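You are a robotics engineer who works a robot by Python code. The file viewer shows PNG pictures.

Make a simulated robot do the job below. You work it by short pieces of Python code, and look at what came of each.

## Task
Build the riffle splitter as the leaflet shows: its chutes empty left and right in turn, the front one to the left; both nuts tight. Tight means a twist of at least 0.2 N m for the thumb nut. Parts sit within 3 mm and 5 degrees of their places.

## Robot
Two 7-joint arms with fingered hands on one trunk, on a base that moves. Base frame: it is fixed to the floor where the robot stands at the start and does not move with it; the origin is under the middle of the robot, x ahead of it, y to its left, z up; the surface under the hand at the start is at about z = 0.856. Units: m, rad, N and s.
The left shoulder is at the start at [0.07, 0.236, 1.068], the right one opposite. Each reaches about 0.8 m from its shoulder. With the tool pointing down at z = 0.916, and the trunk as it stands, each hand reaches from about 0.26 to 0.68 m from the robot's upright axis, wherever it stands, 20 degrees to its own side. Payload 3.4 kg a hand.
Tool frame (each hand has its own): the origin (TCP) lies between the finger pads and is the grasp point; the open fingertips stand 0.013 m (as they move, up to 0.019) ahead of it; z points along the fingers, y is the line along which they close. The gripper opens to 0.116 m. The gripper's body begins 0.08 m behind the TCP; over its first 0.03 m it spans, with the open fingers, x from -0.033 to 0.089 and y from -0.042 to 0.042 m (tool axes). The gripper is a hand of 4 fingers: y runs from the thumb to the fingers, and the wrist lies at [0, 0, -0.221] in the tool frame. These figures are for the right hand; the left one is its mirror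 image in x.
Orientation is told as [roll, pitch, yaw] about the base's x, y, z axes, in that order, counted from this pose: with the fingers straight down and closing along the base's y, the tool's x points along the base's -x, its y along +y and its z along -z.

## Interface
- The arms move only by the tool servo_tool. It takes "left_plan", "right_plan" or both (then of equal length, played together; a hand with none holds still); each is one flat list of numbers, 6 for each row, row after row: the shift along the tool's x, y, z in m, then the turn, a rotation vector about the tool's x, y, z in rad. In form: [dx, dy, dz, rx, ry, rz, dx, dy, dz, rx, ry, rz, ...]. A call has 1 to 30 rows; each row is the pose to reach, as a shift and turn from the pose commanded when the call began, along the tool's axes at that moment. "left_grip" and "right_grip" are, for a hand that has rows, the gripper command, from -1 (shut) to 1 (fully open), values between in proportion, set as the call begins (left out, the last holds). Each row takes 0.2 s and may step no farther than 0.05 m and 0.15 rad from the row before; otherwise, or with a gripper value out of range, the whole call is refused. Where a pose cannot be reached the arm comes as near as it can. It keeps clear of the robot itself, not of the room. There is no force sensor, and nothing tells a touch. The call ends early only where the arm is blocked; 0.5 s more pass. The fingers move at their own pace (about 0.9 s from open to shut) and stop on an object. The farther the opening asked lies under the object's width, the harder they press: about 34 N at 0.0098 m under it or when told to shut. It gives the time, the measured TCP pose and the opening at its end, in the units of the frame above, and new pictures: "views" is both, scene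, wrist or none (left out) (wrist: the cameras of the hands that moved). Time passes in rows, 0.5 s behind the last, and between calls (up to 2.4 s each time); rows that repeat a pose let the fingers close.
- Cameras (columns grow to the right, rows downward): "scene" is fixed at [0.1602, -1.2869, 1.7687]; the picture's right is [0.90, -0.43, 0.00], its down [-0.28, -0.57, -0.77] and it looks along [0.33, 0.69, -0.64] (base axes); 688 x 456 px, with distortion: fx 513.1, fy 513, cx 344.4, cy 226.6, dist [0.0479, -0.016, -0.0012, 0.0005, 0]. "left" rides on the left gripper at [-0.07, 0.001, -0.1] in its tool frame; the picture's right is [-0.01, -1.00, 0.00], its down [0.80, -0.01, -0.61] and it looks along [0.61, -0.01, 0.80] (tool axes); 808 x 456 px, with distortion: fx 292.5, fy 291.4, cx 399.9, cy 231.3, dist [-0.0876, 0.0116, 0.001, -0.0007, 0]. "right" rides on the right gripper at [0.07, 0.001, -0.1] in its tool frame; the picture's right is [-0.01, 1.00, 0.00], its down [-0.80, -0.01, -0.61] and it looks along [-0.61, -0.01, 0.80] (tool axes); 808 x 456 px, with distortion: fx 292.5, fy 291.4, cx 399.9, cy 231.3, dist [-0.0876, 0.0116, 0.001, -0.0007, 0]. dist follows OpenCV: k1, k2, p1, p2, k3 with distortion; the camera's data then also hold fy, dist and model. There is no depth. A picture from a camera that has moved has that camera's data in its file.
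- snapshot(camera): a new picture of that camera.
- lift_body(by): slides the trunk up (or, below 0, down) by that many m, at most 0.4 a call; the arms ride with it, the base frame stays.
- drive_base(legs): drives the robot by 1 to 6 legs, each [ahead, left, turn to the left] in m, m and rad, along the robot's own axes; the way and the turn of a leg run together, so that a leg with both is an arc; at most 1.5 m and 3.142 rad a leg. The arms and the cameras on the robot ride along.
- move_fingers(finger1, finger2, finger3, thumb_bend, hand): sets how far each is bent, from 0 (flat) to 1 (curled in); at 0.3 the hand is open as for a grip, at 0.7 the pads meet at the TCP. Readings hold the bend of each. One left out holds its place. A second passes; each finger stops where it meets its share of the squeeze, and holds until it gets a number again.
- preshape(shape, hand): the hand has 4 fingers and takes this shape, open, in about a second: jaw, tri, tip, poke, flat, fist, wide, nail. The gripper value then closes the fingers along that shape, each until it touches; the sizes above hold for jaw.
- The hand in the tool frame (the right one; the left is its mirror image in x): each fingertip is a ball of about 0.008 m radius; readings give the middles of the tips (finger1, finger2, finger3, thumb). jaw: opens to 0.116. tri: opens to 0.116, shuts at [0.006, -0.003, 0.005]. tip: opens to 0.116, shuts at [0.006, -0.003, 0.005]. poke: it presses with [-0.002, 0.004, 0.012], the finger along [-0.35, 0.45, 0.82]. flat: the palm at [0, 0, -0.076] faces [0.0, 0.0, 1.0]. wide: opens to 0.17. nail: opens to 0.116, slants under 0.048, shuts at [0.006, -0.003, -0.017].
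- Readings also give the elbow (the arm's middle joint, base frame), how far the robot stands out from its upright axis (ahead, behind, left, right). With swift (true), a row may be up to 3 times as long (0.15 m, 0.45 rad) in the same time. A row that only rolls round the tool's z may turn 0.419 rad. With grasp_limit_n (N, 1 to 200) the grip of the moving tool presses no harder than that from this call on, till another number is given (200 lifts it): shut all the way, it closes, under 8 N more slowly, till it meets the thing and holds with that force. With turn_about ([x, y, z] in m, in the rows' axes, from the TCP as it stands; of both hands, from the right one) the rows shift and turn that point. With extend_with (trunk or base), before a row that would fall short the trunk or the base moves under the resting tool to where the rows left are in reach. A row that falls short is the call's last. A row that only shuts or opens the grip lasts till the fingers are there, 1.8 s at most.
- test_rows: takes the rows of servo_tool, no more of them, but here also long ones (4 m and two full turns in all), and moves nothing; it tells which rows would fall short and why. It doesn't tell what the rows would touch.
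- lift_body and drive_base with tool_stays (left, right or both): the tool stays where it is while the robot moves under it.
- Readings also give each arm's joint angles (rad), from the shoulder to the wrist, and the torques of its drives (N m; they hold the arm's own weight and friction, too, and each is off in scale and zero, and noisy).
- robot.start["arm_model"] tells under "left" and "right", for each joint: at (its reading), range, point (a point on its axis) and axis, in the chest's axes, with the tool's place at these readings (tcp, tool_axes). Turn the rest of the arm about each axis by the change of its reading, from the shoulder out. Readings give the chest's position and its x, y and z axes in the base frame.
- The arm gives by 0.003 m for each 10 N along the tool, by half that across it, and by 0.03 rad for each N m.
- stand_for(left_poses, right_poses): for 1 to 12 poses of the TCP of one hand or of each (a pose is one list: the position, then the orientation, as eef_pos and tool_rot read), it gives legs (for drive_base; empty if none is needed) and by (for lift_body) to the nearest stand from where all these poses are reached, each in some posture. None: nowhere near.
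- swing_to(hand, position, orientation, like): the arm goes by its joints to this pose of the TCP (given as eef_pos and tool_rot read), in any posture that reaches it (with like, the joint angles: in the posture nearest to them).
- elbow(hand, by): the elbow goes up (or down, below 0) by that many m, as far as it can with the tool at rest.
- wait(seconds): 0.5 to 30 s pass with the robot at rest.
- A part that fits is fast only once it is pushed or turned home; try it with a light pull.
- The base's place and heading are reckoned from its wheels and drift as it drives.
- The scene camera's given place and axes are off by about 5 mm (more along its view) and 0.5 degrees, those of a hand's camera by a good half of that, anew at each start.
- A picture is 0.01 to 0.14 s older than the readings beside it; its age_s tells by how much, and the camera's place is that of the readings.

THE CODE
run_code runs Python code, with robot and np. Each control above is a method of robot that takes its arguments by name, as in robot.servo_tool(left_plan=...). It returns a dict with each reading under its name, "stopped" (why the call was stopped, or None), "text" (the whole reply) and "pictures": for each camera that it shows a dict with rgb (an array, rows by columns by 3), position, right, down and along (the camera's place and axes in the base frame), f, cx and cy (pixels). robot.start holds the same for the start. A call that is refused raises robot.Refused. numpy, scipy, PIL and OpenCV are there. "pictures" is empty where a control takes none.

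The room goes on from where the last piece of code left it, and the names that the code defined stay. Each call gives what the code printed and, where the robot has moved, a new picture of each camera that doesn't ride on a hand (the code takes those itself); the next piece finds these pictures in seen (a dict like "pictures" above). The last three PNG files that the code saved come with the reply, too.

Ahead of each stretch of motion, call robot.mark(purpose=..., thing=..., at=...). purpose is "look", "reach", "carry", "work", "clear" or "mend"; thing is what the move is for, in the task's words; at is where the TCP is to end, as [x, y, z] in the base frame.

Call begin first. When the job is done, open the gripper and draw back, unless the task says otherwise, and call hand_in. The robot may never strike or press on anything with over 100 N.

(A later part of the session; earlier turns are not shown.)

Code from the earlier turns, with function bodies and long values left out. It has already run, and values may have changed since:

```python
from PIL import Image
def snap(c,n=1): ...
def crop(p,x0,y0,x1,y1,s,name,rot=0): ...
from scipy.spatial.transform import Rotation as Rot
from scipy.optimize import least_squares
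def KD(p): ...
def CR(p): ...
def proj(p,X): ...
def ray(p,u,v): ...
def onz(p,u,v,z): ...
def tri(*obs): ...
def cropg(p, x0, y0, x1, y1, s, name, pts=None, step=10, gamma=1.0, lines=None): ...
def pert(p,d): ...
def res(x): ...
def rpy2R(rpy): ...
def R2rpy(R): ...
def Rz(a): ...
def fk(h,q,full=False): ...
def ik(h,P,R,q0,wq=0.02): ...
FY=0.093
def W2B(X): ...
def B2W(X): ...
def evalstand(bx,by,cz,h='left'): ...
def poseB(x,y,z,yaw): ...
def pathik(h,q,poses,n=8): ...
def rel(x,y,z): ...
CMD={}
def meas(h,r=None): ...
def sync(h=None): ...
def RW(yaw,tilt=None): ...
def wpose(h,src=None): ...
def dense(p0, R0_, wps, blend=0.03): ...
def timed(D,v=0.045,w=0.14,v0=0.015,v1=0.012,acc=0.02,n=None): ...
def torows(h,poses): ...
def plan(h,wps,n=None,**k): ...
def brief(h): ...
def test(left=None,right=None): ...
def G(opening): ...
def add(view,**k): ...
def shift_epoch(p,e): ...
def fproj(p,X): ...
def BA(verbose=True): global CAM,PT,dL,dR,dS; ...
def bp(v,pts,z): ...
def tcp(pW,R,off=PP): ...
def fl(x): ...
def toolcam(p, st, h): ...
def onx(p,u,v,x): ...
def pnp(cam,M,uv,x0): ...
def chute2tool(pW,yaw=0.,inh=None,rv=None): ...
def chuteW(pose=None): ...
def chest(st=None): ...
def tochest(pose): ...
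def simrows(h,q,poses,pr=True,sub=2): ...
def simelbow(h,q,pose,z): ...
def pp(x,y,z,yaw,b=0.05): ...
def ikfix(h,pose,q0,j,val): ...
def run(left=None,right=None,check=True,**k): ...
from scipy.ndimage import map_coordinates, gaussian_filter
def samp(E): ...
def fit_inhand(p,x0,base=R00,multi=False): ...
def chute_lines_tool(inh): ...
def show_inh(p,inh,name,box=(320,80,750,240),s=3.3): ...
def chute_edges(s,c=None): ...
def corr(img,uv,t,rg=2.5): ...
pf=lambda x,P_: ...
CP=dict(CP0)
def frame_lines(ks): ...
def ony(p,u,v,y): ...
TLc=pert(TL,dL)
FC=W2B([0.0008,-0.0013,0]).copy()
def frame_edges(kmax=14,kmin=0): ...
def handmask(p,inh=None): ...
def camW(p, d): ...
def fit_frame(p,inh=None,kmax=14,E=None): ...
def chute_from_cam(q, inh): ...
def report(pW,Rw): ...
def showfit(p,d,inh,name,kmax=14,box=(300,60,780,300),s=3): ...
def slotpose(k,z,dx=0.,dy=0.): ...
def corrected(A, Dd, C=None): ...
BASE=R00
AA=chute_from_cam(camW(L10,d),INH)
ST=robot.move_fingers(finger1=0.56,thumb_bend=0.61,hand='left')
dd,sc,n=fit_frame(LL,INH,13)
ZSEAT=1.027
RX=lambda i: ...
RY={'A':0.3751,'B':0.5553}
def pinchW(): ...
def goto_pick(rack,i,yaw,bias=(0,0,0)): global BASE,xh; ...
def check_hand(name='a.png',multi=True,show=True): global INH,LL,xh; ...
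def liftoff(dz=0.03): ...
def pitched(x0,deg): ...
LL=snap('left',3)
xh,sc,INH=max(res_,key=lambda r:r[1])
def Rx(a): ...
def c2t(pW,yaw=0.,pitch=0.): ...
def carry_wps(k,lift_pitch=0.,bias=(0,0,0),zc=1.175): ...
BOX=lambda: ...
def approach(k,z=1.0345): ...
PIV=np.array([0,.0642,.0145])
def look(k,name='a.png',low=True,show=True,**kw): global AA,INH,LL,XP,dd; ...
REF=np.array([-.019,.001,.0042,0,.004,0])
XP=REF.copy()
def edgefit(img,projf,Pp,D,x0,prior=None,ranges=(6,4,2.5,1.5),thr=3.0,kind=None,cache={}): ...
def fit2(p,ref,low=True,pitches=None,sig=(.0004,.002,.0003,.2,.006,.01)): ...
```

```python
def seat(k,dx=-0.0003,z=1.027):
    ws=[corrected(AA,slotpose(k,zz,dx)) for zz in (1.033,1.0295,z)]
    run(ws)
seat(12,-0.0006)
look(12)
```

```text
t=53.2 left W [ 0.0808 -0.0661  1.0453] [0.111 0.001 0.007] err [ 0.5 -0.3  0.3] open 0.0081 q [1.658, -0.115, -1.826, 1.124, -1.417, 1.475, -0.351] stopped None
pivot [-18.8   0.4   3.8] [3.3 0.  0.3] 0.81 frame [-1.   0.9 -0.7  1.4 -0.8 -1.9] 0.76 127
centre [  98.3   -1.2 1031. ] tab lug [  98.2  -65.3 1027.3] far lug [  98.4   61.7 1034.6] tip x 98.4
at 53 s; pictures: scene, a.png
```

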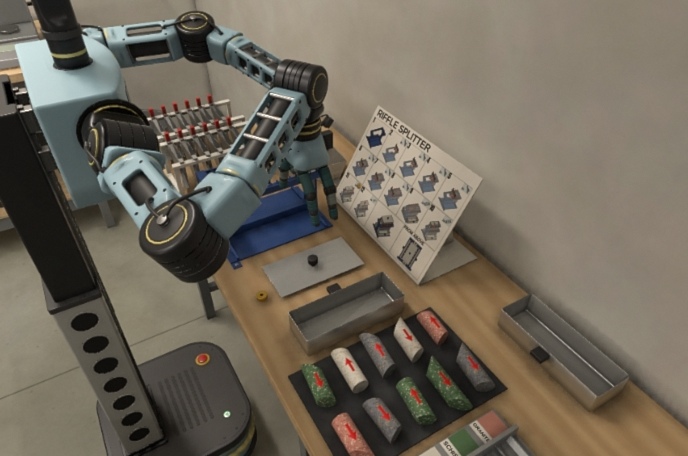

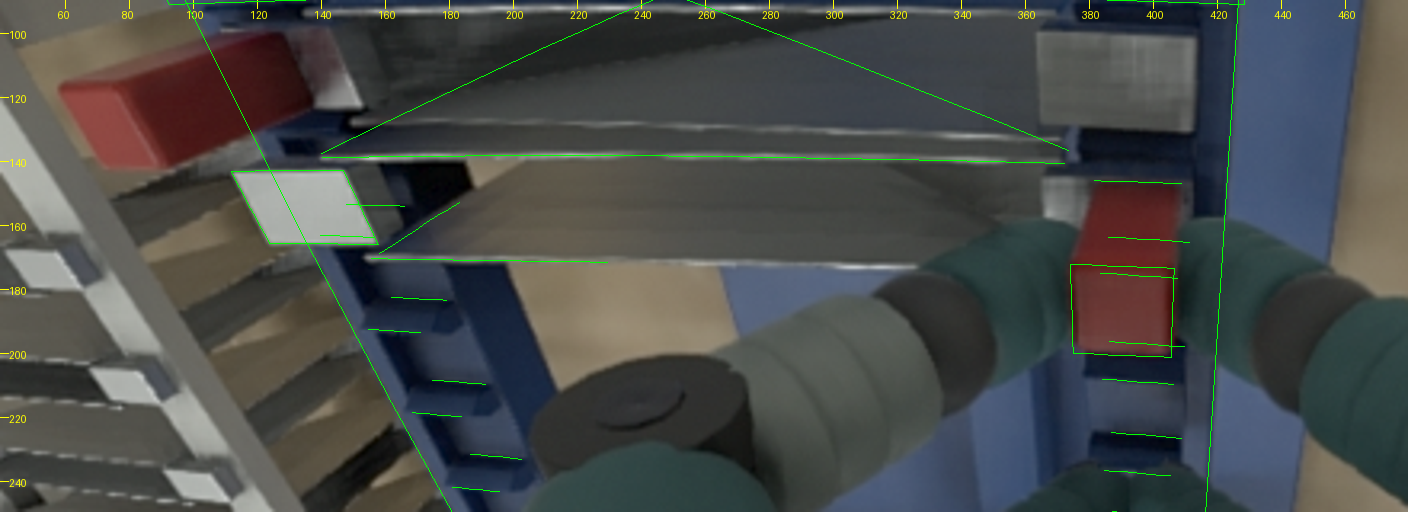

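```python
def fit_placed(p,k,d):
    q=camW(p,d); pW,Rw=slotpose(k,ZSEAT); s=np.sign((Rw.T@(B2W(q['position'])-pW))[0]); E=chute_edges(s); c=CP
    Er=[E[1],E[2],E[3],E[12]]; Eo=[(a,b,9) for a,b,n in E[4:8]]
    El=[((s*.008,.053,0),(s*.008,-.054,0),14),((-s*.008,-.01,0),(-s*.008,-.054,0),7)]
    Ps=[samp(e) for e in(Eo,Er,El)]; Pp=np.concatenate([a for a,b in Ps]); D=np.concatenate([b for a,b in Ps]); kind=np.concatenate([[i]*len(a) for i,(a,b) in enumerate(Ps)])
    pf=lambda x,P_:fproj(q,((Rot.from_rotvec(x[3:]).apply(P_-PIV)+PIV+x[:3])@Rw.T+pW)@Rz(FY).T+FC)
    best=None
    for dp,dz in[(0,0),(-.015,0),(-.03,0),(-.045,0),(.03,.004),(0,.004)]:
        r=edgefit(p['avg'],pf,Pp,D,np.r_[0,0,dz,dp,0,0],prior=lambda x:x/np.array([.001,.002,.001,.1,.006,.01]),ranges=(4,2.5,1.5),kind=kind)
        if best is None or r[1]>best[1]+.003: best=r
    x=best[0]; Rl=Rot.from_rotvec(x[3:]).as_matrix()
    return (pW+Rw@(PIV+x[:3]-Rl@PIV),Rw@Rl),best[1]
def release(k):
    global LL
    robot.mark(purpose='clear',thing='chute',at=fl(CMD['left'][0]))
    run([CMD['left']],left_grip=G(0.026),quiet=True)
    LL=snap('left',3); d,sc,n=fit_frame(LL,INH,k); A_,s2=fit_placed(LL,k,d)
    print('placed',k,'want x',round(-117+18*k,1),round(sc,2),round(s2,2),end=' '); report(*A_)
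    b=BOX(); cropg(LL,b[0],100,b[2],230,3.2,'b.png',gamma=0.6,step=20)
    return A_
release(12)
```

```text
placed 12 want x 99 0.82 0.88 centre [  98.7   -1.6 1027.3] tab lug [  99.   -65.8 1027.9] far lug [  98.4   61.3 1026.7] tip x 98.6
at 54 s; pictures: scene, b.png
```

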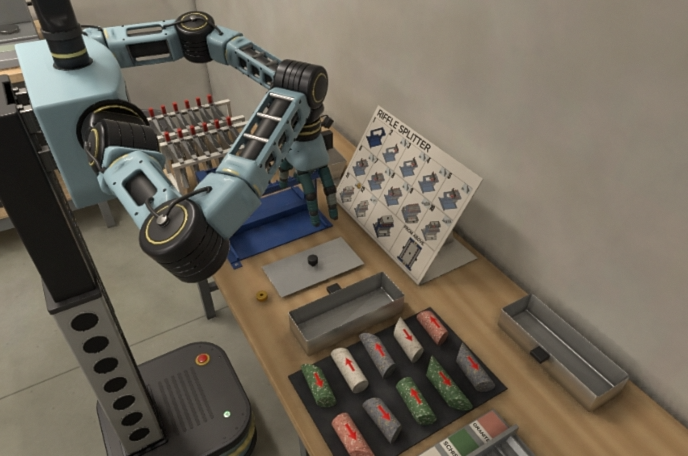

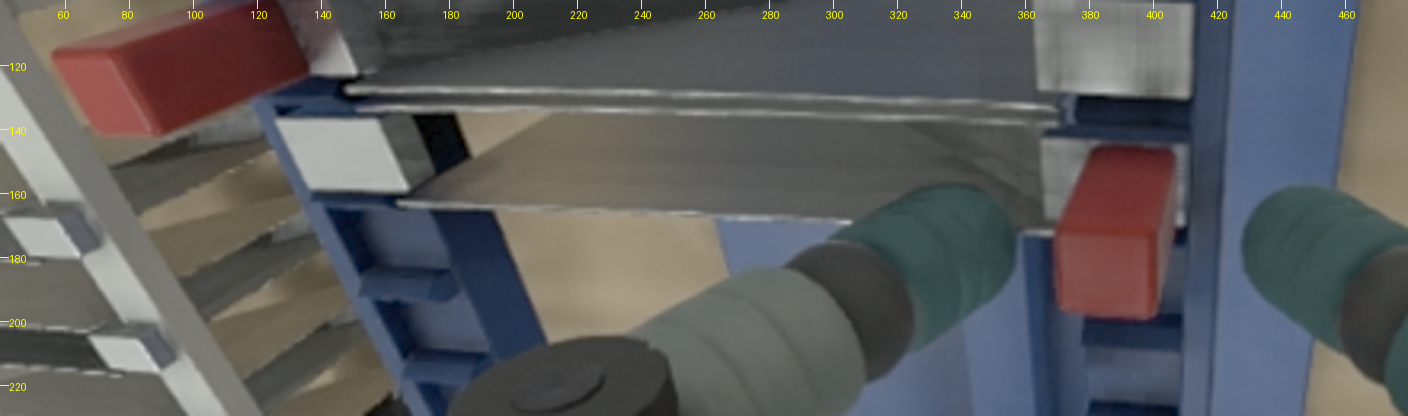

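```python
def pick(rack,i,yaw):
    global REF,XP,INH,LL
    pl=goto_pick(rack,i,yaw); run(pl)
    ref=np.array([-.019,0,.0045,0,0,0]); wide=(.002,.003,.0008,.01,.01,.01)
    LL=snap('left',2); x,sc,inh=fit2(LL,ref,low=False,pitches=[0],sig=wide)
    print('before',(x[:3]*1000).round(1),np.degrees(x[3:]).round(1),round(sc,2))
    if sc<0.45 or abs(x[0]+.019)>0.0025 or abs(x[1])>0.0035:
        show_inh(LL,inh,'a.png',box=BOX(),s=3); raise RuntimeError('tab not between the tips')
    run([CMD['left']],left_grip=-1,quiet=True)
    LL=snap('left',2); XP,sc,INH=fit2(LL,np.r_[x[0],0.0005,x[2],0,x[4],x[5]],low=False,pitches=np.radians([0,1,-1,2.5,-2.5]),sig=(.0006,.002,.0005,.2,.01,.01))
    print('gripped',(XP[:3]*1000).round(1),np.degrees(XP[3:]).round(1),round(sc,2),ST['left_opening']); REF=XP.copy()
    if sc<0.45 or not 0.005<ST['left_opening']<0.013:
        show_inh(LL,INH,'a.png',box=BOX(),s=3); raise RuntimeError('grip')
def carry(k,lift_pitch=0.,bias=(0,0,0)):
    w=carry_wps(k,lift_pitch,bias); robot.mark(purpose='carry',thing='chute',at=fl(c2t(slotpose(k,ZSEAT)[0],0 if k%2 else -np.pi)[0]))
    pl=plan('left',w,w=0.148,v=0.048,v1=0.006,v0=0.01); print('rows',len(pl)); run(pl)
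pick('A',0,0.)
carry(11)
look(11)
```

```text
rows 15
Traceback (most recent call last):
  File "code56", line 18, in <module>
    pick('A',0,0.)
    ~~~~^^^^^^^^^^
  File "code56", line 4, in pick
    pl=goto_pick(rack,i,yaw); run(pl)
                              ~~~^^^^
  File "code30", line 7, in run
    if 'every row is in reach' not in t: raise RuntimeError(t)
                                         ^^^^^^^^^^^^^^^^^^^^^
RuntimeError: left hand would fall short: row 10, 11, 12, 13, 14, 15 (row 10: joint 4 at its end (1 is at the shoulder); short by 0.03 m and 0.0 rad; the last pose is in reach with the trunk moved by 0.05 m; with extend_with the robot looks for a place from which the rows are in reach)
left fingertips at the last pose, as now bent (base frame): [[0.255, 0.208, 0.984], [0.217, 0.201, 0.984], [0.221, 0.163, 0.984], [0.259, 0.165, 0.984]]
at 54 s; pictures: scene
```

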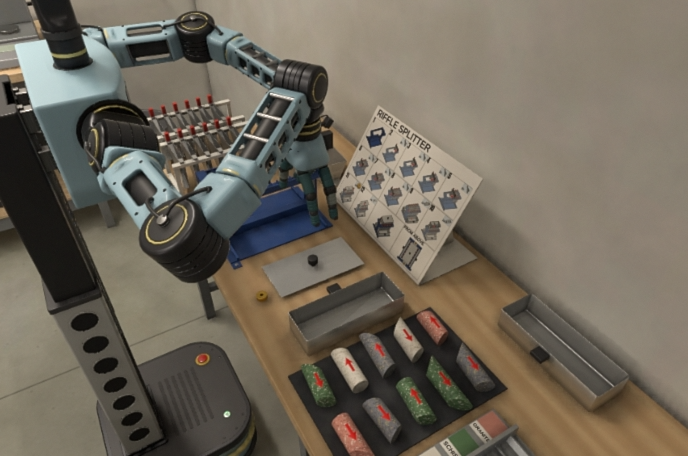

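```python
pick('B',0,0.)
carry(11)
look(11)
```

```text
rows 19
t=59.4 left W [-0.1643  0.5555  0.9894] [ 0.     0.004 -0.002] err [1.8 0.2 1.4] open 0.0281 q [1.798, 2.185, -1.984, 1.974, -1.782, 1.419, -1.745] stopped None
before [-16.8   0.4   5.7] [ 0.1 -0.1 -0.3] 0.83
gripped [-16.2   0.5   5.2] [ 0.  -0.2 -0.4] 0.83 0.007
rows 20
t=66.4 left W [0.0594 0.0659 1.0611] [ 0.005  0.005 -0.01 ] err [-1.4 -0.8 -0.7] open 0.0073 q [1.494, 0.492, -1.545, 1.726, -1.637, 1.576, -0.351] stopped None
pivot [-16.7   0.7   5.1] [-3.7 -0.6 -1.1] 0.82 frame [-0.1 -1.5 -1.1 -0.8 -1.  -0.2] 0.72 131
centre [  77.5    1.5 1037.3] tab lug [  77.    65.5 1041.8] far lug [  78.   -61.3 1032.9] tip x 78.6
at 66 s; pictures: scene, a.png
```

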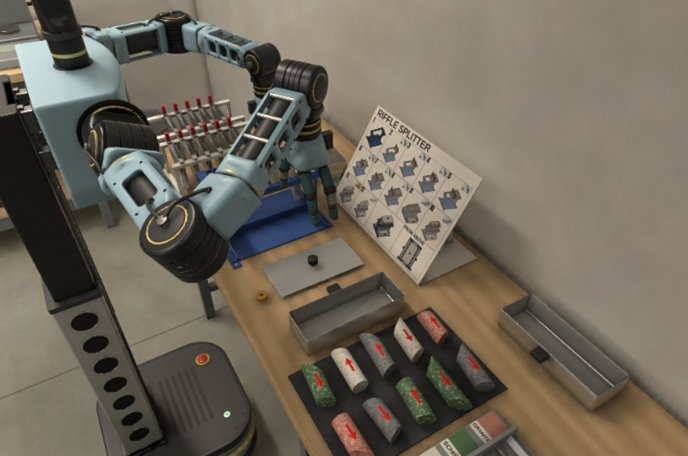

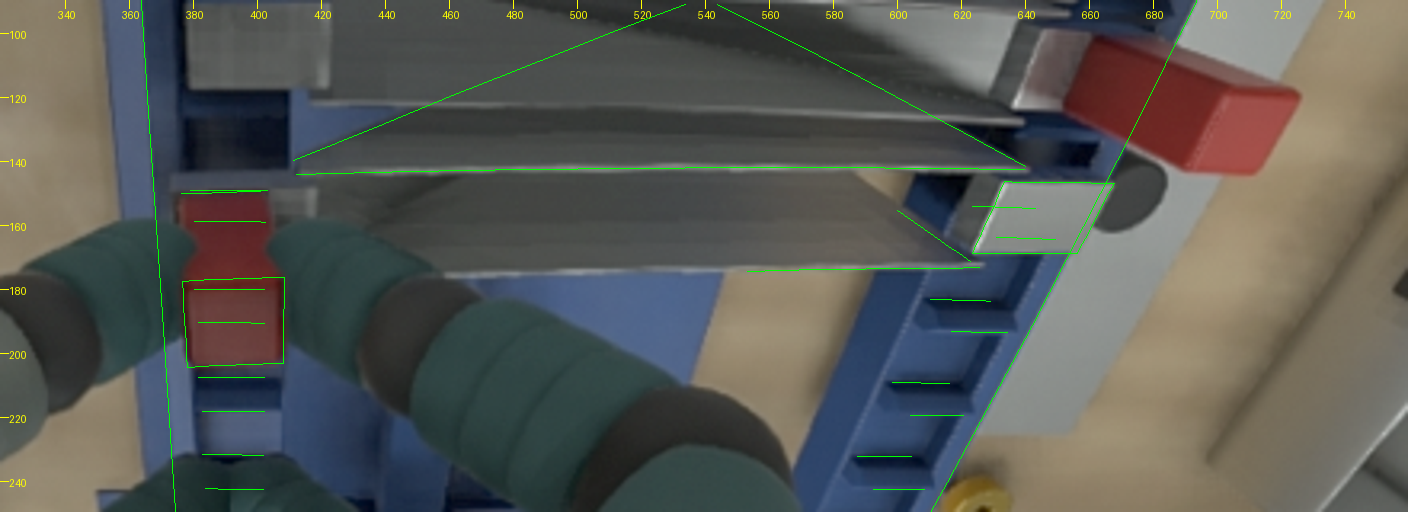

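```python
def seat(k,dx=-0.0002,z=1.0268):
    z0=max(1.0355,AA[0][2]-0.003)
    ws=[corrected(AA,slotpose(k,z0,dx))+(0.002,),corrected(AA,slotpose(k,z,dx))]
    run(plan('left',ws,v=0.005,w=0.04,v0=0.004,v1=0.003))
seat(11)
look(11)
```

```text
t=67.6 left W [0.0649 0.0682 1.0461] [-0.071  0.012 -0.016] err [ 0.1  0.4 -0.7] open 0.0073 q [1.447, 0.539, -1.534, 1.726, -1.642, 1.497, -0.407] stopped None
pivot [-16.3   0.7   4.9] [-3.5 -0.5 -1.2] 0.88 frame [-0.3 -1.3 -0.6 -0.1 -0.2  0.5] 0.79 124
centre [  81.1    1.  1027.4] tab lug [  80.9   65.2 1026.9] far lug [  81.3  -62.  1027.9] tip x 81.0
at 68 s; pictures: scene, a.png
```

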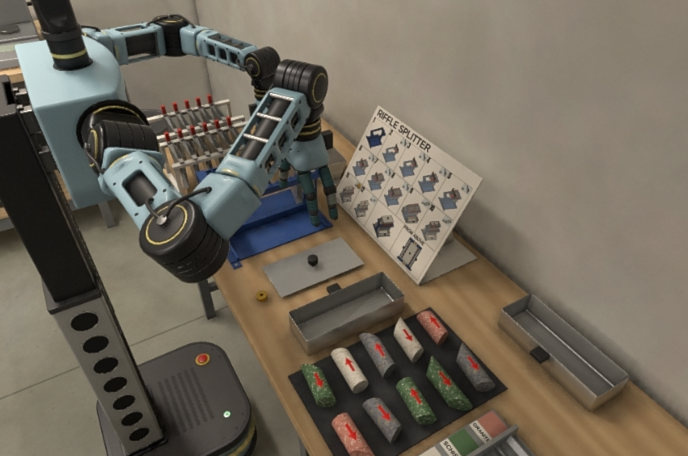

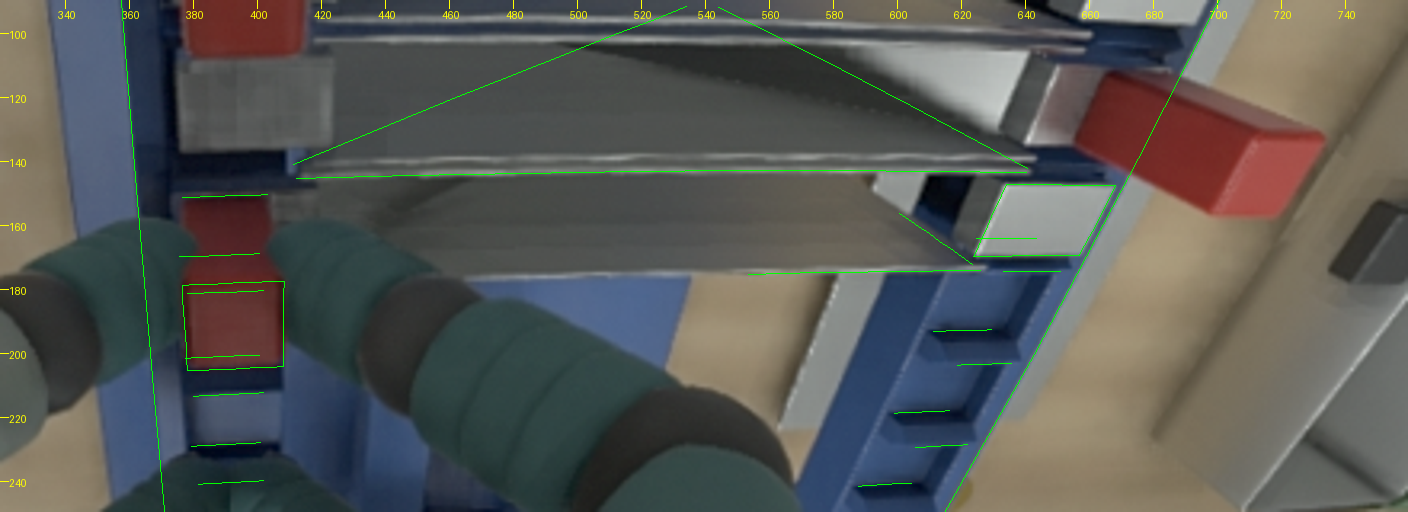

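```python
_gp=goto_pick
BIAS={'A':np.array([0.,0,0]),'B':np.array([.002,0,.001])}
goto_pick=lambda rack,i,yaw:_gp(rack,i,yaw,BIAS[rack])
def carry_wps(k,lift_pitch=0.,bias=(0,0,0),zc=1.178,sag=0.04):
    pW,_=chuteW(CMD['left']); sg=1 if k%2 else -1; yw=0 if sg>0 else -np.pi
    w=[c2t([pW[0],pW[1]+0.005,pW[2]+0.010],0,0)+(0.004,),c2t([pW[0],pW[1]+0.008,zc],0,0)+(0.045,)]
    up=slotpose(k,zc,-0.009,0.012)[0]; lo=slotpose(k,1.043,-0.004,0.0025)[0]-np.array(bias)
    if sg<0:
        ta=pW+[0,.072,0]; tb=up+[0,-.064,0]; tm=(ta+tb)/2; tm[0]=max(tm[0],-0.06)
        w.append(c2t([tm[0]-0.064,tm[1],zc],-np.pi/2,-sag/2)+(0.15,))
    w+=[c2t(up,yw,-sag)+(0.04,),c2t(lo+[-0.004,sg*0.004,0.025],yw,-sag)+(0.01,),c2t(lo,yw,-sag)]
    return w
def check_placed(k,A_):
    pW,Rw=A_; a=pW+Rw@[0,.0642,0]; b=pW+Rw@[0,-.063,0]
    if max(a[2],b[2])>1.0295 or abs(pW[0]-(-.117+.018*k))>0.002: raise RuntimeError('not seated')
check_placed(11,release(11))
pick('A',5,np.pi); carry(10); look(10)
```

```text
placed 11 want x 81 0.82 0.88 centre [  81.2    1.5 1027. ] tab lug [  81.    65.7 1027.2] far lug [  81.5  -61.5 1026.8] tip x 81.3
rows 25
Traceback (most recent call last):
  File "code59", line 18, in <module>
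    pick('A',5,np.pi); carry(10); look(10)
    ~~~~^^^^^^^^^^^^^
  File "code56", line 4, in pick
    pl=goto_pick(rack,i,yaw); run(pl)
                              ~~~^^^^
  File "code30", line 7, in run
    if 'every row is in reach' not in t: raise RuntimeError(t)
                                         ^^^^^^^^^^^^^^^^^^^^^
RuntimeError: left hand would fall short: row 24, 25 (row 24: joint 7 at its end (1 is at the shoulder); short by 0.007 m and 1.239 rad; another posture of the arm reaches the last pose; with extend_with the robot looks for a place from which the rows are in reach)
left fingertips at the last pose, as now bent (base frame): [[0.452, 0.183, 0.983], [0.49, 0.186, 0.983], [0.486, 0.227, 0.984], [0.448, 0.225, 0.984]]
at 69 s; pictures: scene, b.png
```

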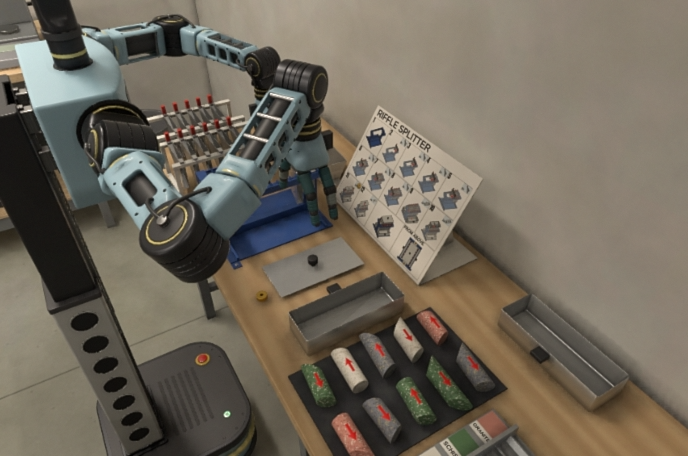

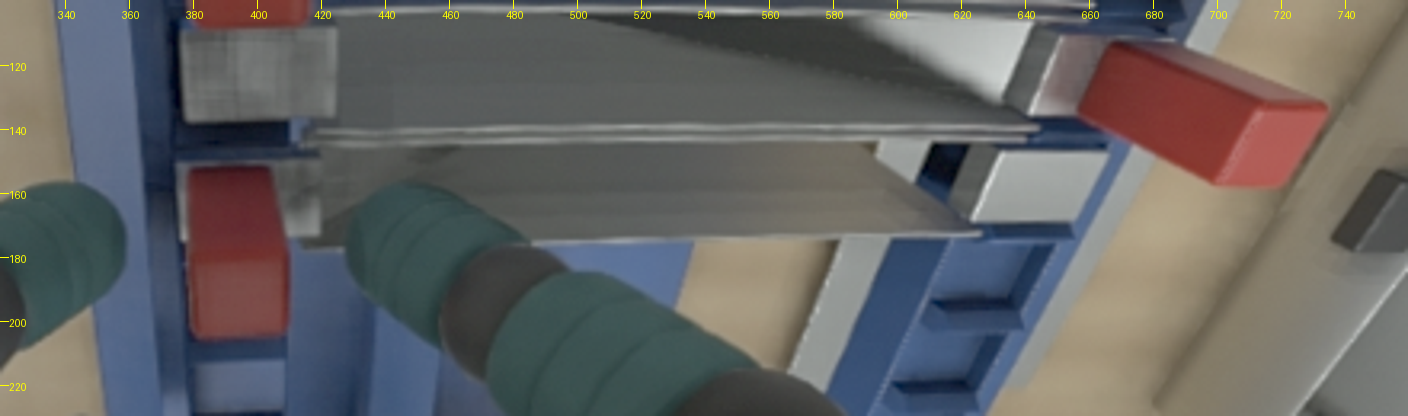

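```python
def torows(h,poses):
    p0,R0_=CMD[h]; rows=[]; prev=np.zeros(3)
    for p,R in poses:
        rv=Rot.from_matrix(R0_.T@R).as_rotvec(); a=np.linalg.norm(rv)
        if a>1e-6:
            rv=min([rv*(1+2*np.pi*m/a) for m in(0,-1,1)],key=lambda r:np.linalg.norm(r-prev))
        prev=rv; rows+=list(R0_.T@(p-p0))+list(rv)
    return [float(x) for x in rows]
pick('A',5,np.pi); carry(10); look(10)
```

```text
rows 25
t=75.3 left W [0.0673 0.3758 0.9878] [-0.001 -0.003 -3.14 ] err [ 1.1  0.7 -0.2] open 0.0271 q [1.285, 1.229, -1.52, 1.7, -1.695, 1.367, 2.049] stopped None
before [-20.   -0.4   4.2] [ 0.1  0.2 -0. ] 0.73
gripped [-20.6  -1.4   4.4] [0.1 0.3 0.1] 0.75 0.0078
rows 29
t=83.8 left W [ 0.0378 -0.0658  1.0603] [ 0.043 -0.002  0.002] err [-0.6  1.1  1. ] open 0.0078 q [1.555, 0.03, -1.621, 1.412, -1.59, 1.559, -0.187] stopped None
pivot [-19.9  -1.6   4.2] [6.9 0.4 1.3] 0.82 frame [ 0.6  0.6 -1.4 -1.5 -2.5 -0.5] 0.75 93
centre [  60.2   -6.  1036.7] tab lug [  58.8  -70.  1041.5] far lug [  61.6   56.8 1031.9] tip x 60.9
at 84 s; pictures: scene, a.png
```

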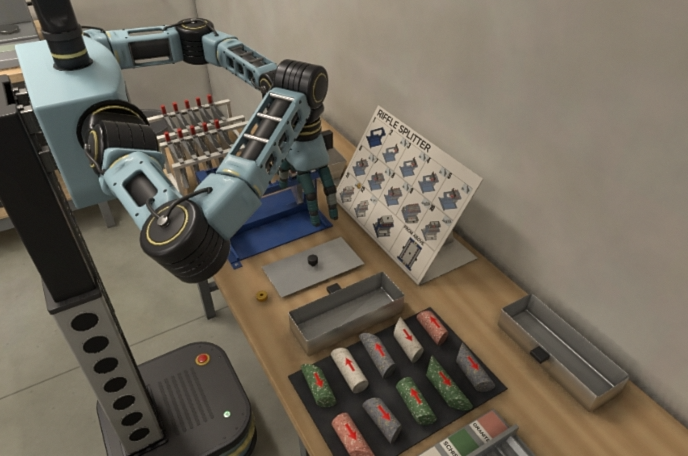

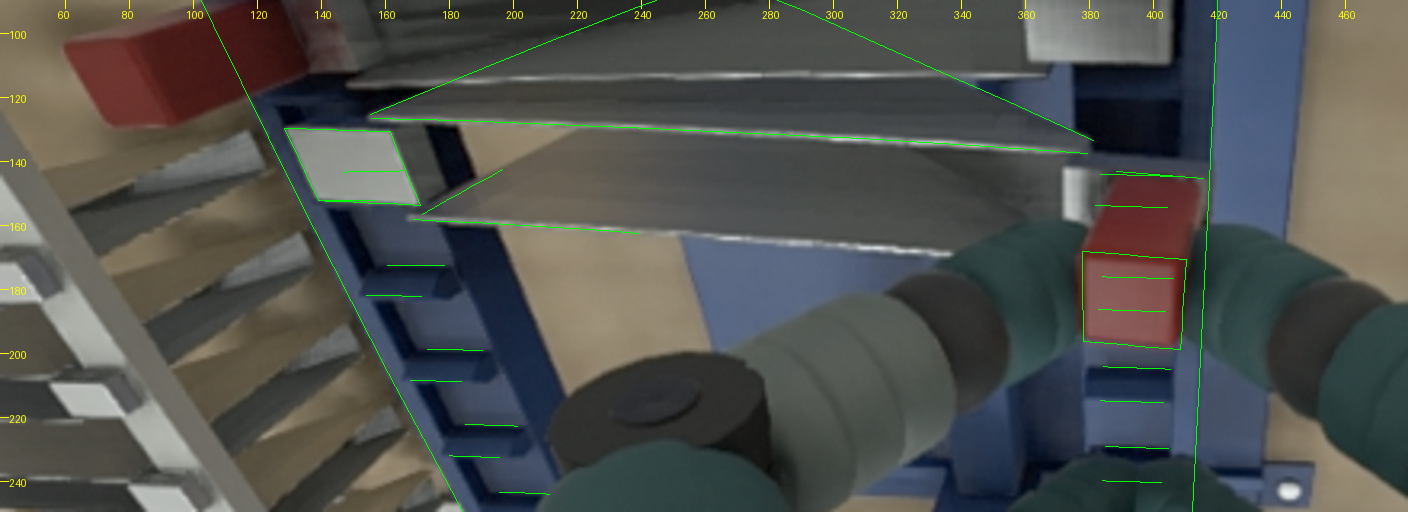

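```python
def finish(k):
    seat(k); look(k,show=False)
    pW,Rw=AA; a=pW+Rw@[0,.0642,0]; b=pW+Rw@[0,-.063,0]; xk=-.117+.018*k
    if a[2]>1.0295 or b[2]>1.036 or abs(a[0]-xk)>0.002 or abs(b[0]-xk)>0.0025:
        showfit(LL,dd,INH,'a.png',k,box=BOX(),s=3.2); raise RuntimeError('not home')
    check_placed(k,release(k))
finish(10)
```

```text
t=85.0 left W [ 0.0443 -0.0627  1.0449] [ 0.123 -0.005  0.018] err [1.9 1.2 0.3] open 0.0078 q [1.546, -0.031, -1.667, 1.333, -1.604, 1.588, -0.185] stopped None
pivot [-20.1  -1.7   4.2] [6.7 0.3 0.8] 0.79 frame [-0.3  0.  -0.3 -0.4 -2.3  0.8] 0.71 81
centre [  62.7   -0.5 1026.4] tab lug [  63.1  -64.7 1026. ] far lug [  62.3   62.5 1026.8] tip x 62.8
placed 10 want x 63 0.78 0.85 centre [  62.9   -1.3 1027.5] tab lug [  63.4  -65.5 1027.8] far lug [  62.4   61.7 1027.2] tip x 62.9
at 86 s; pictures: scene, b.png
```

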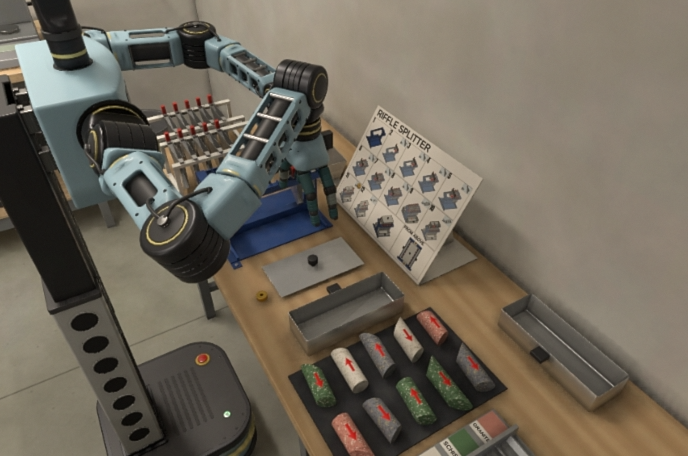

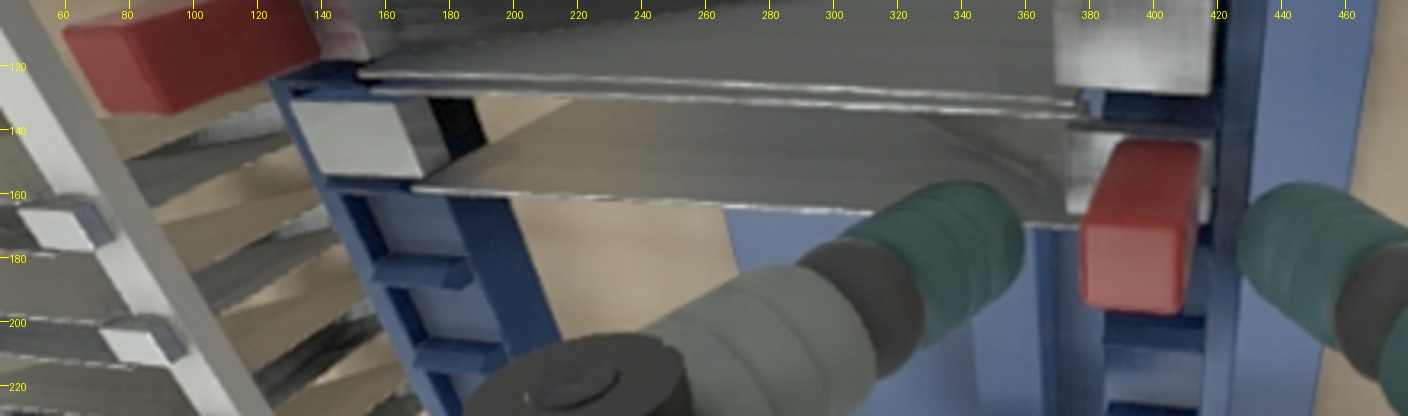

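```python
BIAS['A']=np.array([.001,.0005,0])
def carry(k,bias=(0,0,0)):
    w=carry_wps(k,0,bias,sag=0.05 if k%2 else 0.09); robot.mark(purpose='carry',thing='chute',at=fl(c2t(slotpose(k,ZSEAT)[0],0 if k%2 else -np.pi)[0]))
    pl=plan('left',w,w=0.148,v=0.048,v1=0.006,v0=0.01); run(pl,quiet=True)
def one(k):
    rack,i,yaw=('B',(11-k)//2,0.) if k%2 else ('A',k//2,np.pi)
    pick(rack,i,yaw); carry(k); XP[3]=np.radians(-3.5 if k%2 else 6); look(k)
    pW,Rw=AA; e=pW-slotpose(k,1.042,-0.004,0.003)[0]
    if np.abs(e).max()>0.008 or abs(XP[3])>0.2: raise RuntimeError('off')
    finish(k)
one(9)
```

```text
rows 18
t=90.8 left W [-0.1319  0.5554  0.9884] [-0.001  0.002 -0.003] err [-2.7  0.1  1.4] open 0.0263 q [1.51, 2.014, -1.827, 1.909, -1.651, 1.269, -1.672] stopped None
before [-18.5   1.9   4.8] [ 0.2  0.1 -0.4] 0.21
Traceback (most recent call last):
  File "code62", line 12, in <module>
    one(9)
    ~~~^^^
  File "code62", line 8, in one
    pick(rack,i,yaw); carry(k); XP[3]=np.radians(-3.5 if k%2 else 6); look(k)
    ~~~~^^^^^^^^^^^^
  File "code56", line 9, in pick
    show_inh(LL,inh,'a.png',box=BOX(),s=3); raise RuntimeError('tab not between the tips')
                                            ^^^^^^^^^^^^^^^^^^^^^^^^^^^^^^^^^^^^^^^^^^^^^^
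RuntimeError: tab not between the tips
at 91 s; pictures: scene, a.png
```

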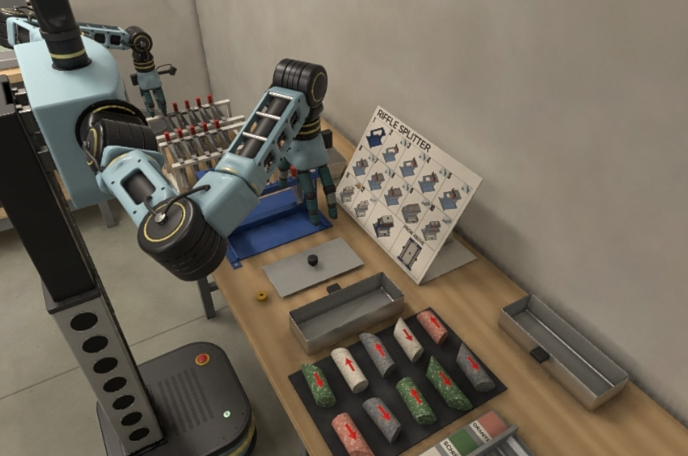

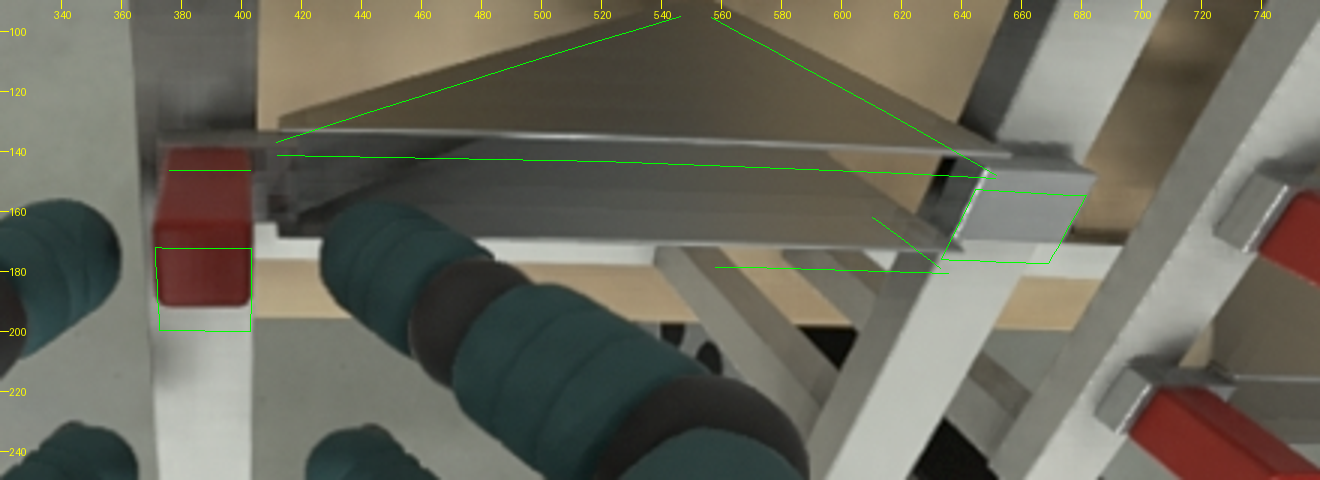

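```python
BIAS['A']=np.array([0.0005,0.0005,0]); BIAS['B']=np.array([0,0,.001])
def find_tab(rack,i):
    global LL
    LL=snap('left',2); P_,R_=meas('left'); t=R_.T@(W2B([RX(i),RY[rack],0.9695+PIV[2]])-P_)
    res=[fit2(LL,np.r_[t+[dx,0,0],0,0,0],low=False,pitches=[0],sig=(.002,.003,.0008,.01,.01,.01)) for dx in(0,-.0015,.0015)]
    x,sc,inh=max(res,key=lambda r:r[1]); print('tab',(x[:3]*1000).round(1),np.degrees(x[3:]).round(1),round(sc,2))
    if sc<0.45: show_inh(LL,inh,'a.png',box=BOX(),s=3); raise RuntimeError('tab not found')
    return x
def grasp(rack,i):
    global REF,XP,INH,LL
    x=find_tab(rack,i)
    for n in range(2):
        if abs(x[0]+.019)<0.002 and abs(x[1])<0.003: break
        p,R_=CMD['left']; e=np.array([x[0]+.019,x[1],0]); e[0]+=0.0005*np.sign(e[0])
        run([(p+R_@e,R_)],quiet=True); x=find_tab(rack,i)
    if abs(x[0]+.019)>0.0025 or abs(x[1])>0.0035: raise RuntimeError('tab not between the tips')
    run([CMD['left']],left_grip=-1,quiet=True)
    LL=snap('left',2); XP,sc,INH=fit2(LL,np.r_[x[0],0.0,x[2],0,x[4],x[5]],low=False,pitches=np.radians([0,1,-1,2.5,-2.5]),sig=(.0006,.002,.0005,.2,.01,.01))
    print('gripped',(XP[:3]*1000).round(1),np.degrees(XP[3:]).round(1),round(sc,2),ST['left_opening']); REF=XP.copy()
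    if sc<0.45 or not 0.005<ST['left_opening']<0.013:
        show_inh(LL,INH,'a.png',box=BOX(),s=3); raise RuntimeError('grip')
def src(k): return ('B',(11-k)//2,0.) if k%2 else ('A',k//2,np.pi)
def rest(k):
    carry(k); XP[3]=np.radians(-3.5 if k%2 else 6); look(k,show=False)
    pW,Rw=AA; e=pW-slotpose(k,1.042,-0.004,0.003)[0]
    if np.abs(e).max()>0.008 or abs(XP[3])>0.2: showfit(LL,dd,INH,'a.png',k,box=BOX(),s=3.2); raise RuntimeError('off')
    finish(k)
def one(k):
    rack,i,yaw=src(k); run(goto_pick(rack,i,yaw)); grasp(rack,i); rest(k)
grasp('B',1); rest(9)
```

```text
tab [-22.2   2.    4.7] [ 0.2  0.  -0.4] 0.86
tab [-17.1   0.6   3.5] [ 0.1 -0.  -0.4] 0.87
gripped [-17.1   0.7   3.6] [ 0.2 -0.  -0.4] 0.87 0.0058
pivot [-17.3   0.7   3.5] [-3.6 -0.4 -0.2] 0.76 frame [-1.1 -0.5 -0.6  0.2 -1.6 -0.4] 0.76 85
centre [  41.     1.3 1038.2] tab lug [  41.5   65.5 1039.6] far lug [  40.4  -61.7 1036.8] tip x 41.3
t=99.6 left W [0.0286 0.0668 1.0462] [-0.062  0.007 -0.001] err [ 1.3 -1.   1. ] open 0.0079 q [1.405, 0.586, -1.511, 1.888, -1.689, 1.522, -0.278] stopped None
pivot [-16.6   0.6   3.4] [-2.9 -0.3 -0.4] 0.76 frame [ 0.3 -0.9 -0.1 -0.9 -2.4 -1.6] 0.75 89
centre [  44.8    0.8 1028.2] tab lug [  44.5   65.  1027.4] far lug [  45.   -62.1 1029. ] tip x 45.0
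placed 9 want x 45 0.84 0.86 centre [  44.7    1.5 1026.8] tab lug [  44.9   65.7 1026.9] far lug [  44.5  -61.5 1026.8] tip x 44.5
at 101 s; pictures: scene, b.png
```

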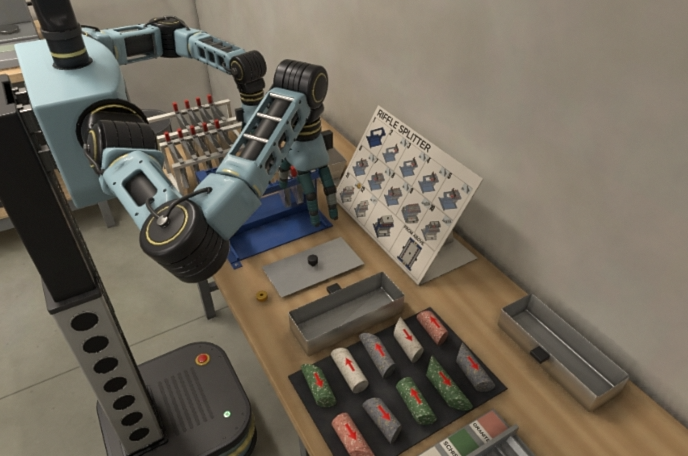

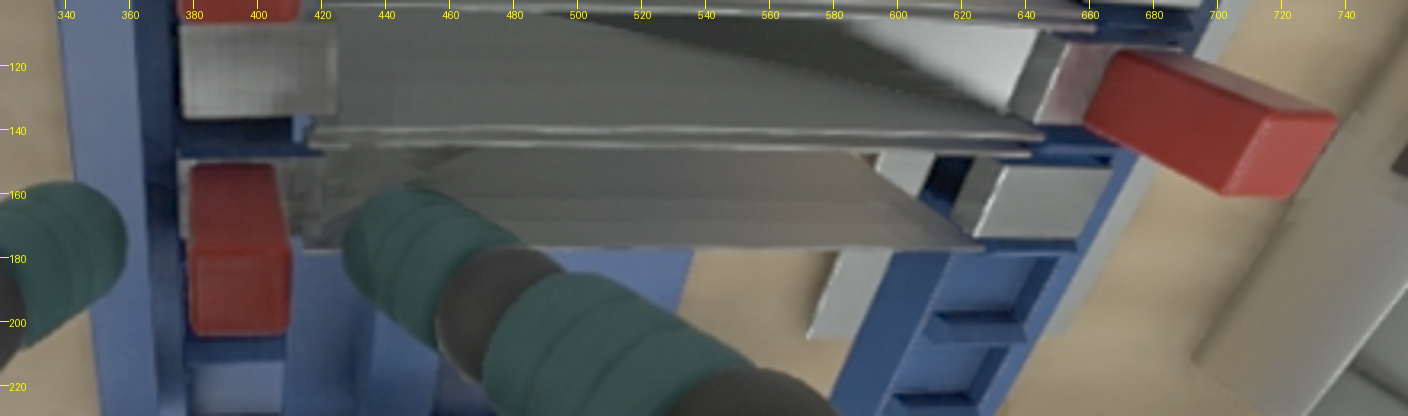

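```python
def grasp(rack,i):
    global REF,XP,INH,LL
    x=find_tab(rack,i)
    for n in range(2):
        if abs(x[0]+.019)<0.0023 and abs(x[1])<0.003: break
        p,R_=CMD['left']; e=np.array([x[0]+.019,x[1],0])*0.8
        run([(p+R_@e,R_)],quiet=True); x=find_tab(rack,i)
    if abs(x[0]+.019)>0.0025 or abs(x[1])>0.0035: raise RuntimeError('tab not between the tips')
    run([CMD['left']],left_grip=-1,quiet=True)
    LL=snap('left',2); XP,sc,INH=fit2(LL,np.r_[x[0],0.0,x[2],0,x[4],x[5]],low=False,pitches=np.radians([0,1,-1,2.5,-2.5]),sig=(.0006,.002,.0005,.2,.01,.01))
    print('gripped',(XP[:3]*1000).round(1),np.degrees(XP[3:]).round(1),round(sc,2),ST['left_opening']); REF=XP.copy()
    if sc<0.45 or not 0.0045<ST['left_opening']<0.013:
        show_inh(LL,INH,'a.png',box=BOX(),s=3); raise RuntimeError('grip')
one(8)
```

```text
rows 25
t=106.5 left W [0.0278 0.3763 0.9887] [-0.001   0.002   3.1402] err [1.  1.7 0.7] open 0.0261 q [1.304, 1.367, -1.566, 1.883, -1.703, 1.342, 2.1] stopped None
tab [-18.3  -0.4   4.5] [-0.   0.1 -0. ] 0.76
gripped [-18.    0.5   3.6] [ 0.1 -0.1  0.1] 0.7 0.006
pivot [-17.9   1.1   3.4] [ 8.2 -0.3  1.2] 0.8 frame [ 0.8  0.9 -0.2 -1.  -1.1  0.7] 0.71 89
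centre [  23.6   -7.2 1034.9] tab lug [  22.6  -71.3 1038.2] far lug [  24.6   55.7 1031.6] tip x 24.6
t=116.7 left W [ 0.009  -0.0646  1.0438] [0.143 0.    0.016] err [-0.3 -0.2 -0.1] open 0.0061 q [1.588, -0.033, -1.717, 1.445, -1.546, 1.569, -0.082] stopped None
pivot [-17.6   0.2   3.2] [ 7.8 -0.2  1.2] 0.8 frame [ 0.8  0.7 -0.5  0.3 -2.5  1. ] 0.71 70
centre [  26.9   -0.3 1026.8] tab lug [  26.5  -64.5 1026.3] far lug [  27.3   62.7 1027.4] tip x 27.5
placed 8 want x 27 0.77 0.87 centre [  27.3   -0.8 1027.5] tab lug [  27.2  -65.  1027.9] far lug [  27.4   62.2 1027.2] tip x 27.6
at 118 s; pictures: scene, b.png
```

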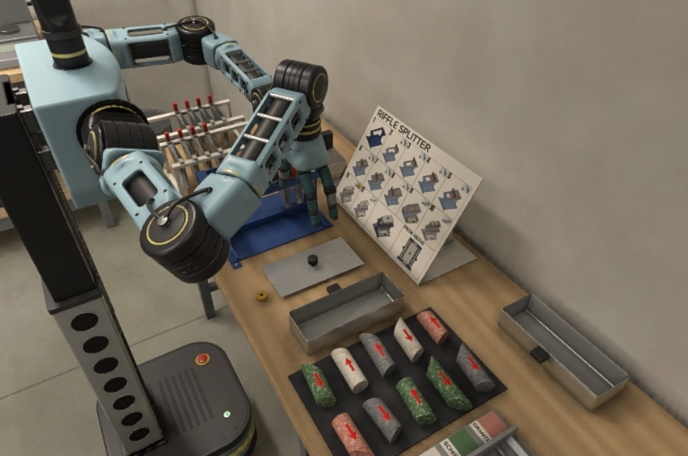

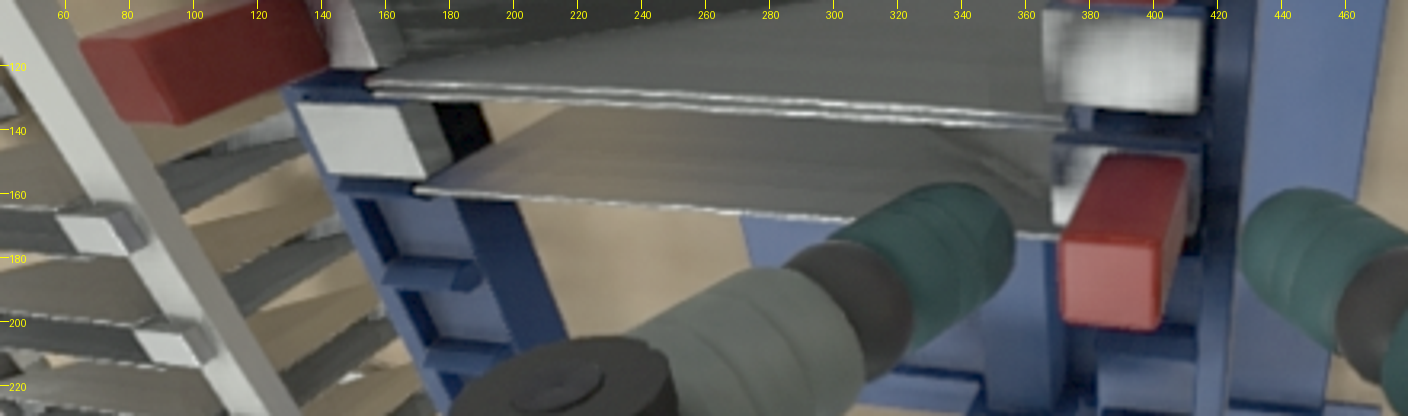

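```python
def carry(k):
    w=carry_wps(k,0,(0,0,-0.001 if k%2 else -0.004),sag=0.055 if k%2 else 0.11); robot.mark(purpose='carry',thing='chute',at=fl(c2t(slotpose(k,ZSEAT)[0],0 if k%2 else -np.pi)[0]))
    pl=plan('left',w,w=0.148,v=0.048,v1=0.006,v0=0.01); run(pl,quiet=True)
one(7); Image.open('b.png').save('a.png'); one(6)
```

```text
rows 18
t=122.9 left W [-0.0876  0.557   0.986 ] [ 0.002  0.    -0.001] err [ 0.8  1.7 -1. ] open 0.0266 q [1.567, 1.861, -1.861, 1.789, -1.635, 1.283, -1.635] stopped None
tab [-16.6  -0.    3.6] [ 0.1  0.2 -0.2] 0.85
tab [-17.9   0.3   4.3] [ 0.3  0.  -0.2] 0.86
gripped [-18.2   1.1   3.6] [ 0.3  0.1 -0.3] 0.82 0.0072
pivot [-18.7   2.    3.5] [-3.7 -0.3 -1. ] 0.8 frame [ 0.8  0.3 -1.  -1.2 -2.7 -1.4] 0.7 57
centre [   4.7   -0.4 1037.8] tab lug [   4.2   63.8 1038.7] far lug [   5.2  -63.4 1036.8] tip x 5.8
t=131.9 left W [-0.0082  0.0696  1.0489] [-0.067  0.003 -0.015] err [0.3 0.3 2.2] open 0.006 q [1.562, 0.632, -1.67, 2.042, -1.611, 1.414, -0.18] stopped None
pivot [-18.7   0.8   3.7] [-5.4  0.  -0.8] 0.71 frame [-0.6 -0.9 -1.6 -0.3 -1.2 -1.6] 0.82 83
centre [   9.5    2.1 1027.8] tab lug [   9.9   66.3 1029.6] far lug [   9.1  -60.9 1026. ] tip x 9.0
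Traceback (most recent call last):
  File "code65", line 5, in <module>
    one(7); Image.open('b.png').save('a.png'); one(6)
    ~~~^^^
  File "code63", line 30, in one
    rack,i,yaw=src(k); run(goto_pick(rack,i,yaw)); grasp(rack,i); rest(k)
                                                                  ~~~~^^^
  File "code63", line 28, in rest
    finish(k)
    ~~~~~~^^^
  File "code61", line 6, in finish
    showfit(LL,dd,INH,'a.png',k,box=BOX(),s=3.2); raise RuntimeError('not home')
                                                  ^^^^^^^^^^^^^^^^^^^^^^^^^^^^^^
RuntimeError: not home
at 132 s; pictures: scene, a.png
```

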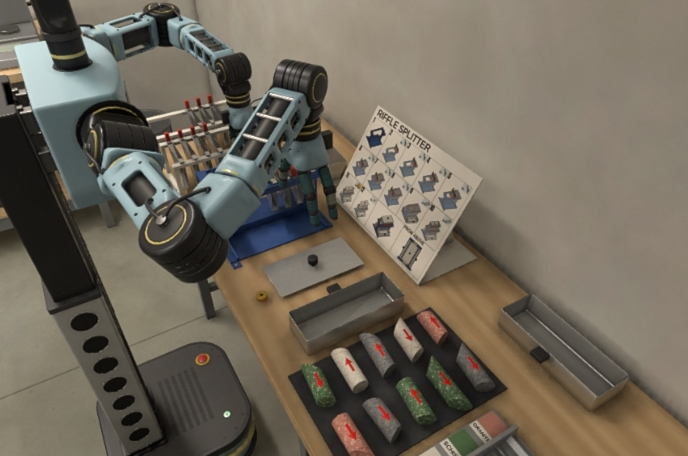

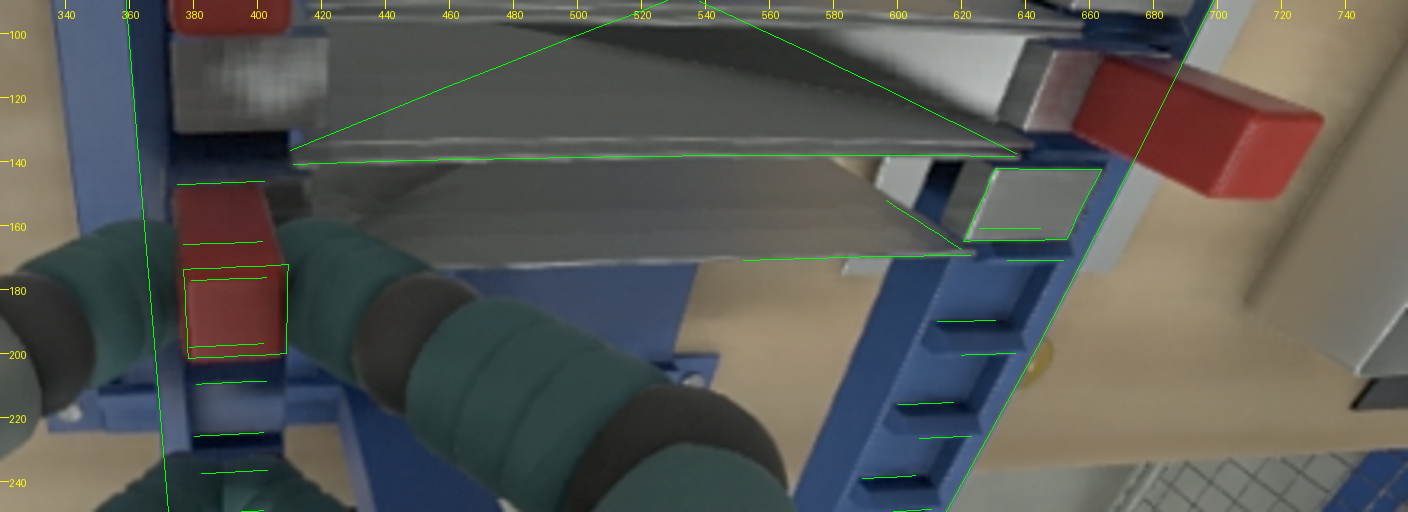

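```python
robot.mark(purpose='mend',thing='chute',at=fl(CMD['left'][0]))
p,R_=CMD['left']; dW=lambda v:Rz(FY)@np.array(v,float)
run([(p+dW([0,-.0005,.003]),R_),(p+dW([-.0005,-.002,.003]),R_),(p+dW([-.0005,-.002,0]),R_)])
look(7)
```

```text
t=133.0 left W [-0.0103  0.0674  1.0473] [-0.066  0.007 -0.016] err [-1.4  0.1  0.6] open 0.006 q [1.56, 0.628, -1.67, 2.042, -1.609, 1.415, -0.176] stopped None
pivot [-18.9   1.    3.6] [-4.8  0.2 -1.2] 0.72 frame [-0.8 -0.6 -1.6 -0.9 -1.3 -2.3] 0.77 74
centre [   9.     0.9 1028. ] tab lug [   8.9   65.1 1029.1] far lug [   9.1  -62.  1027. ] tip x 8.3
at 133 s; pictures: scene, a.png
```

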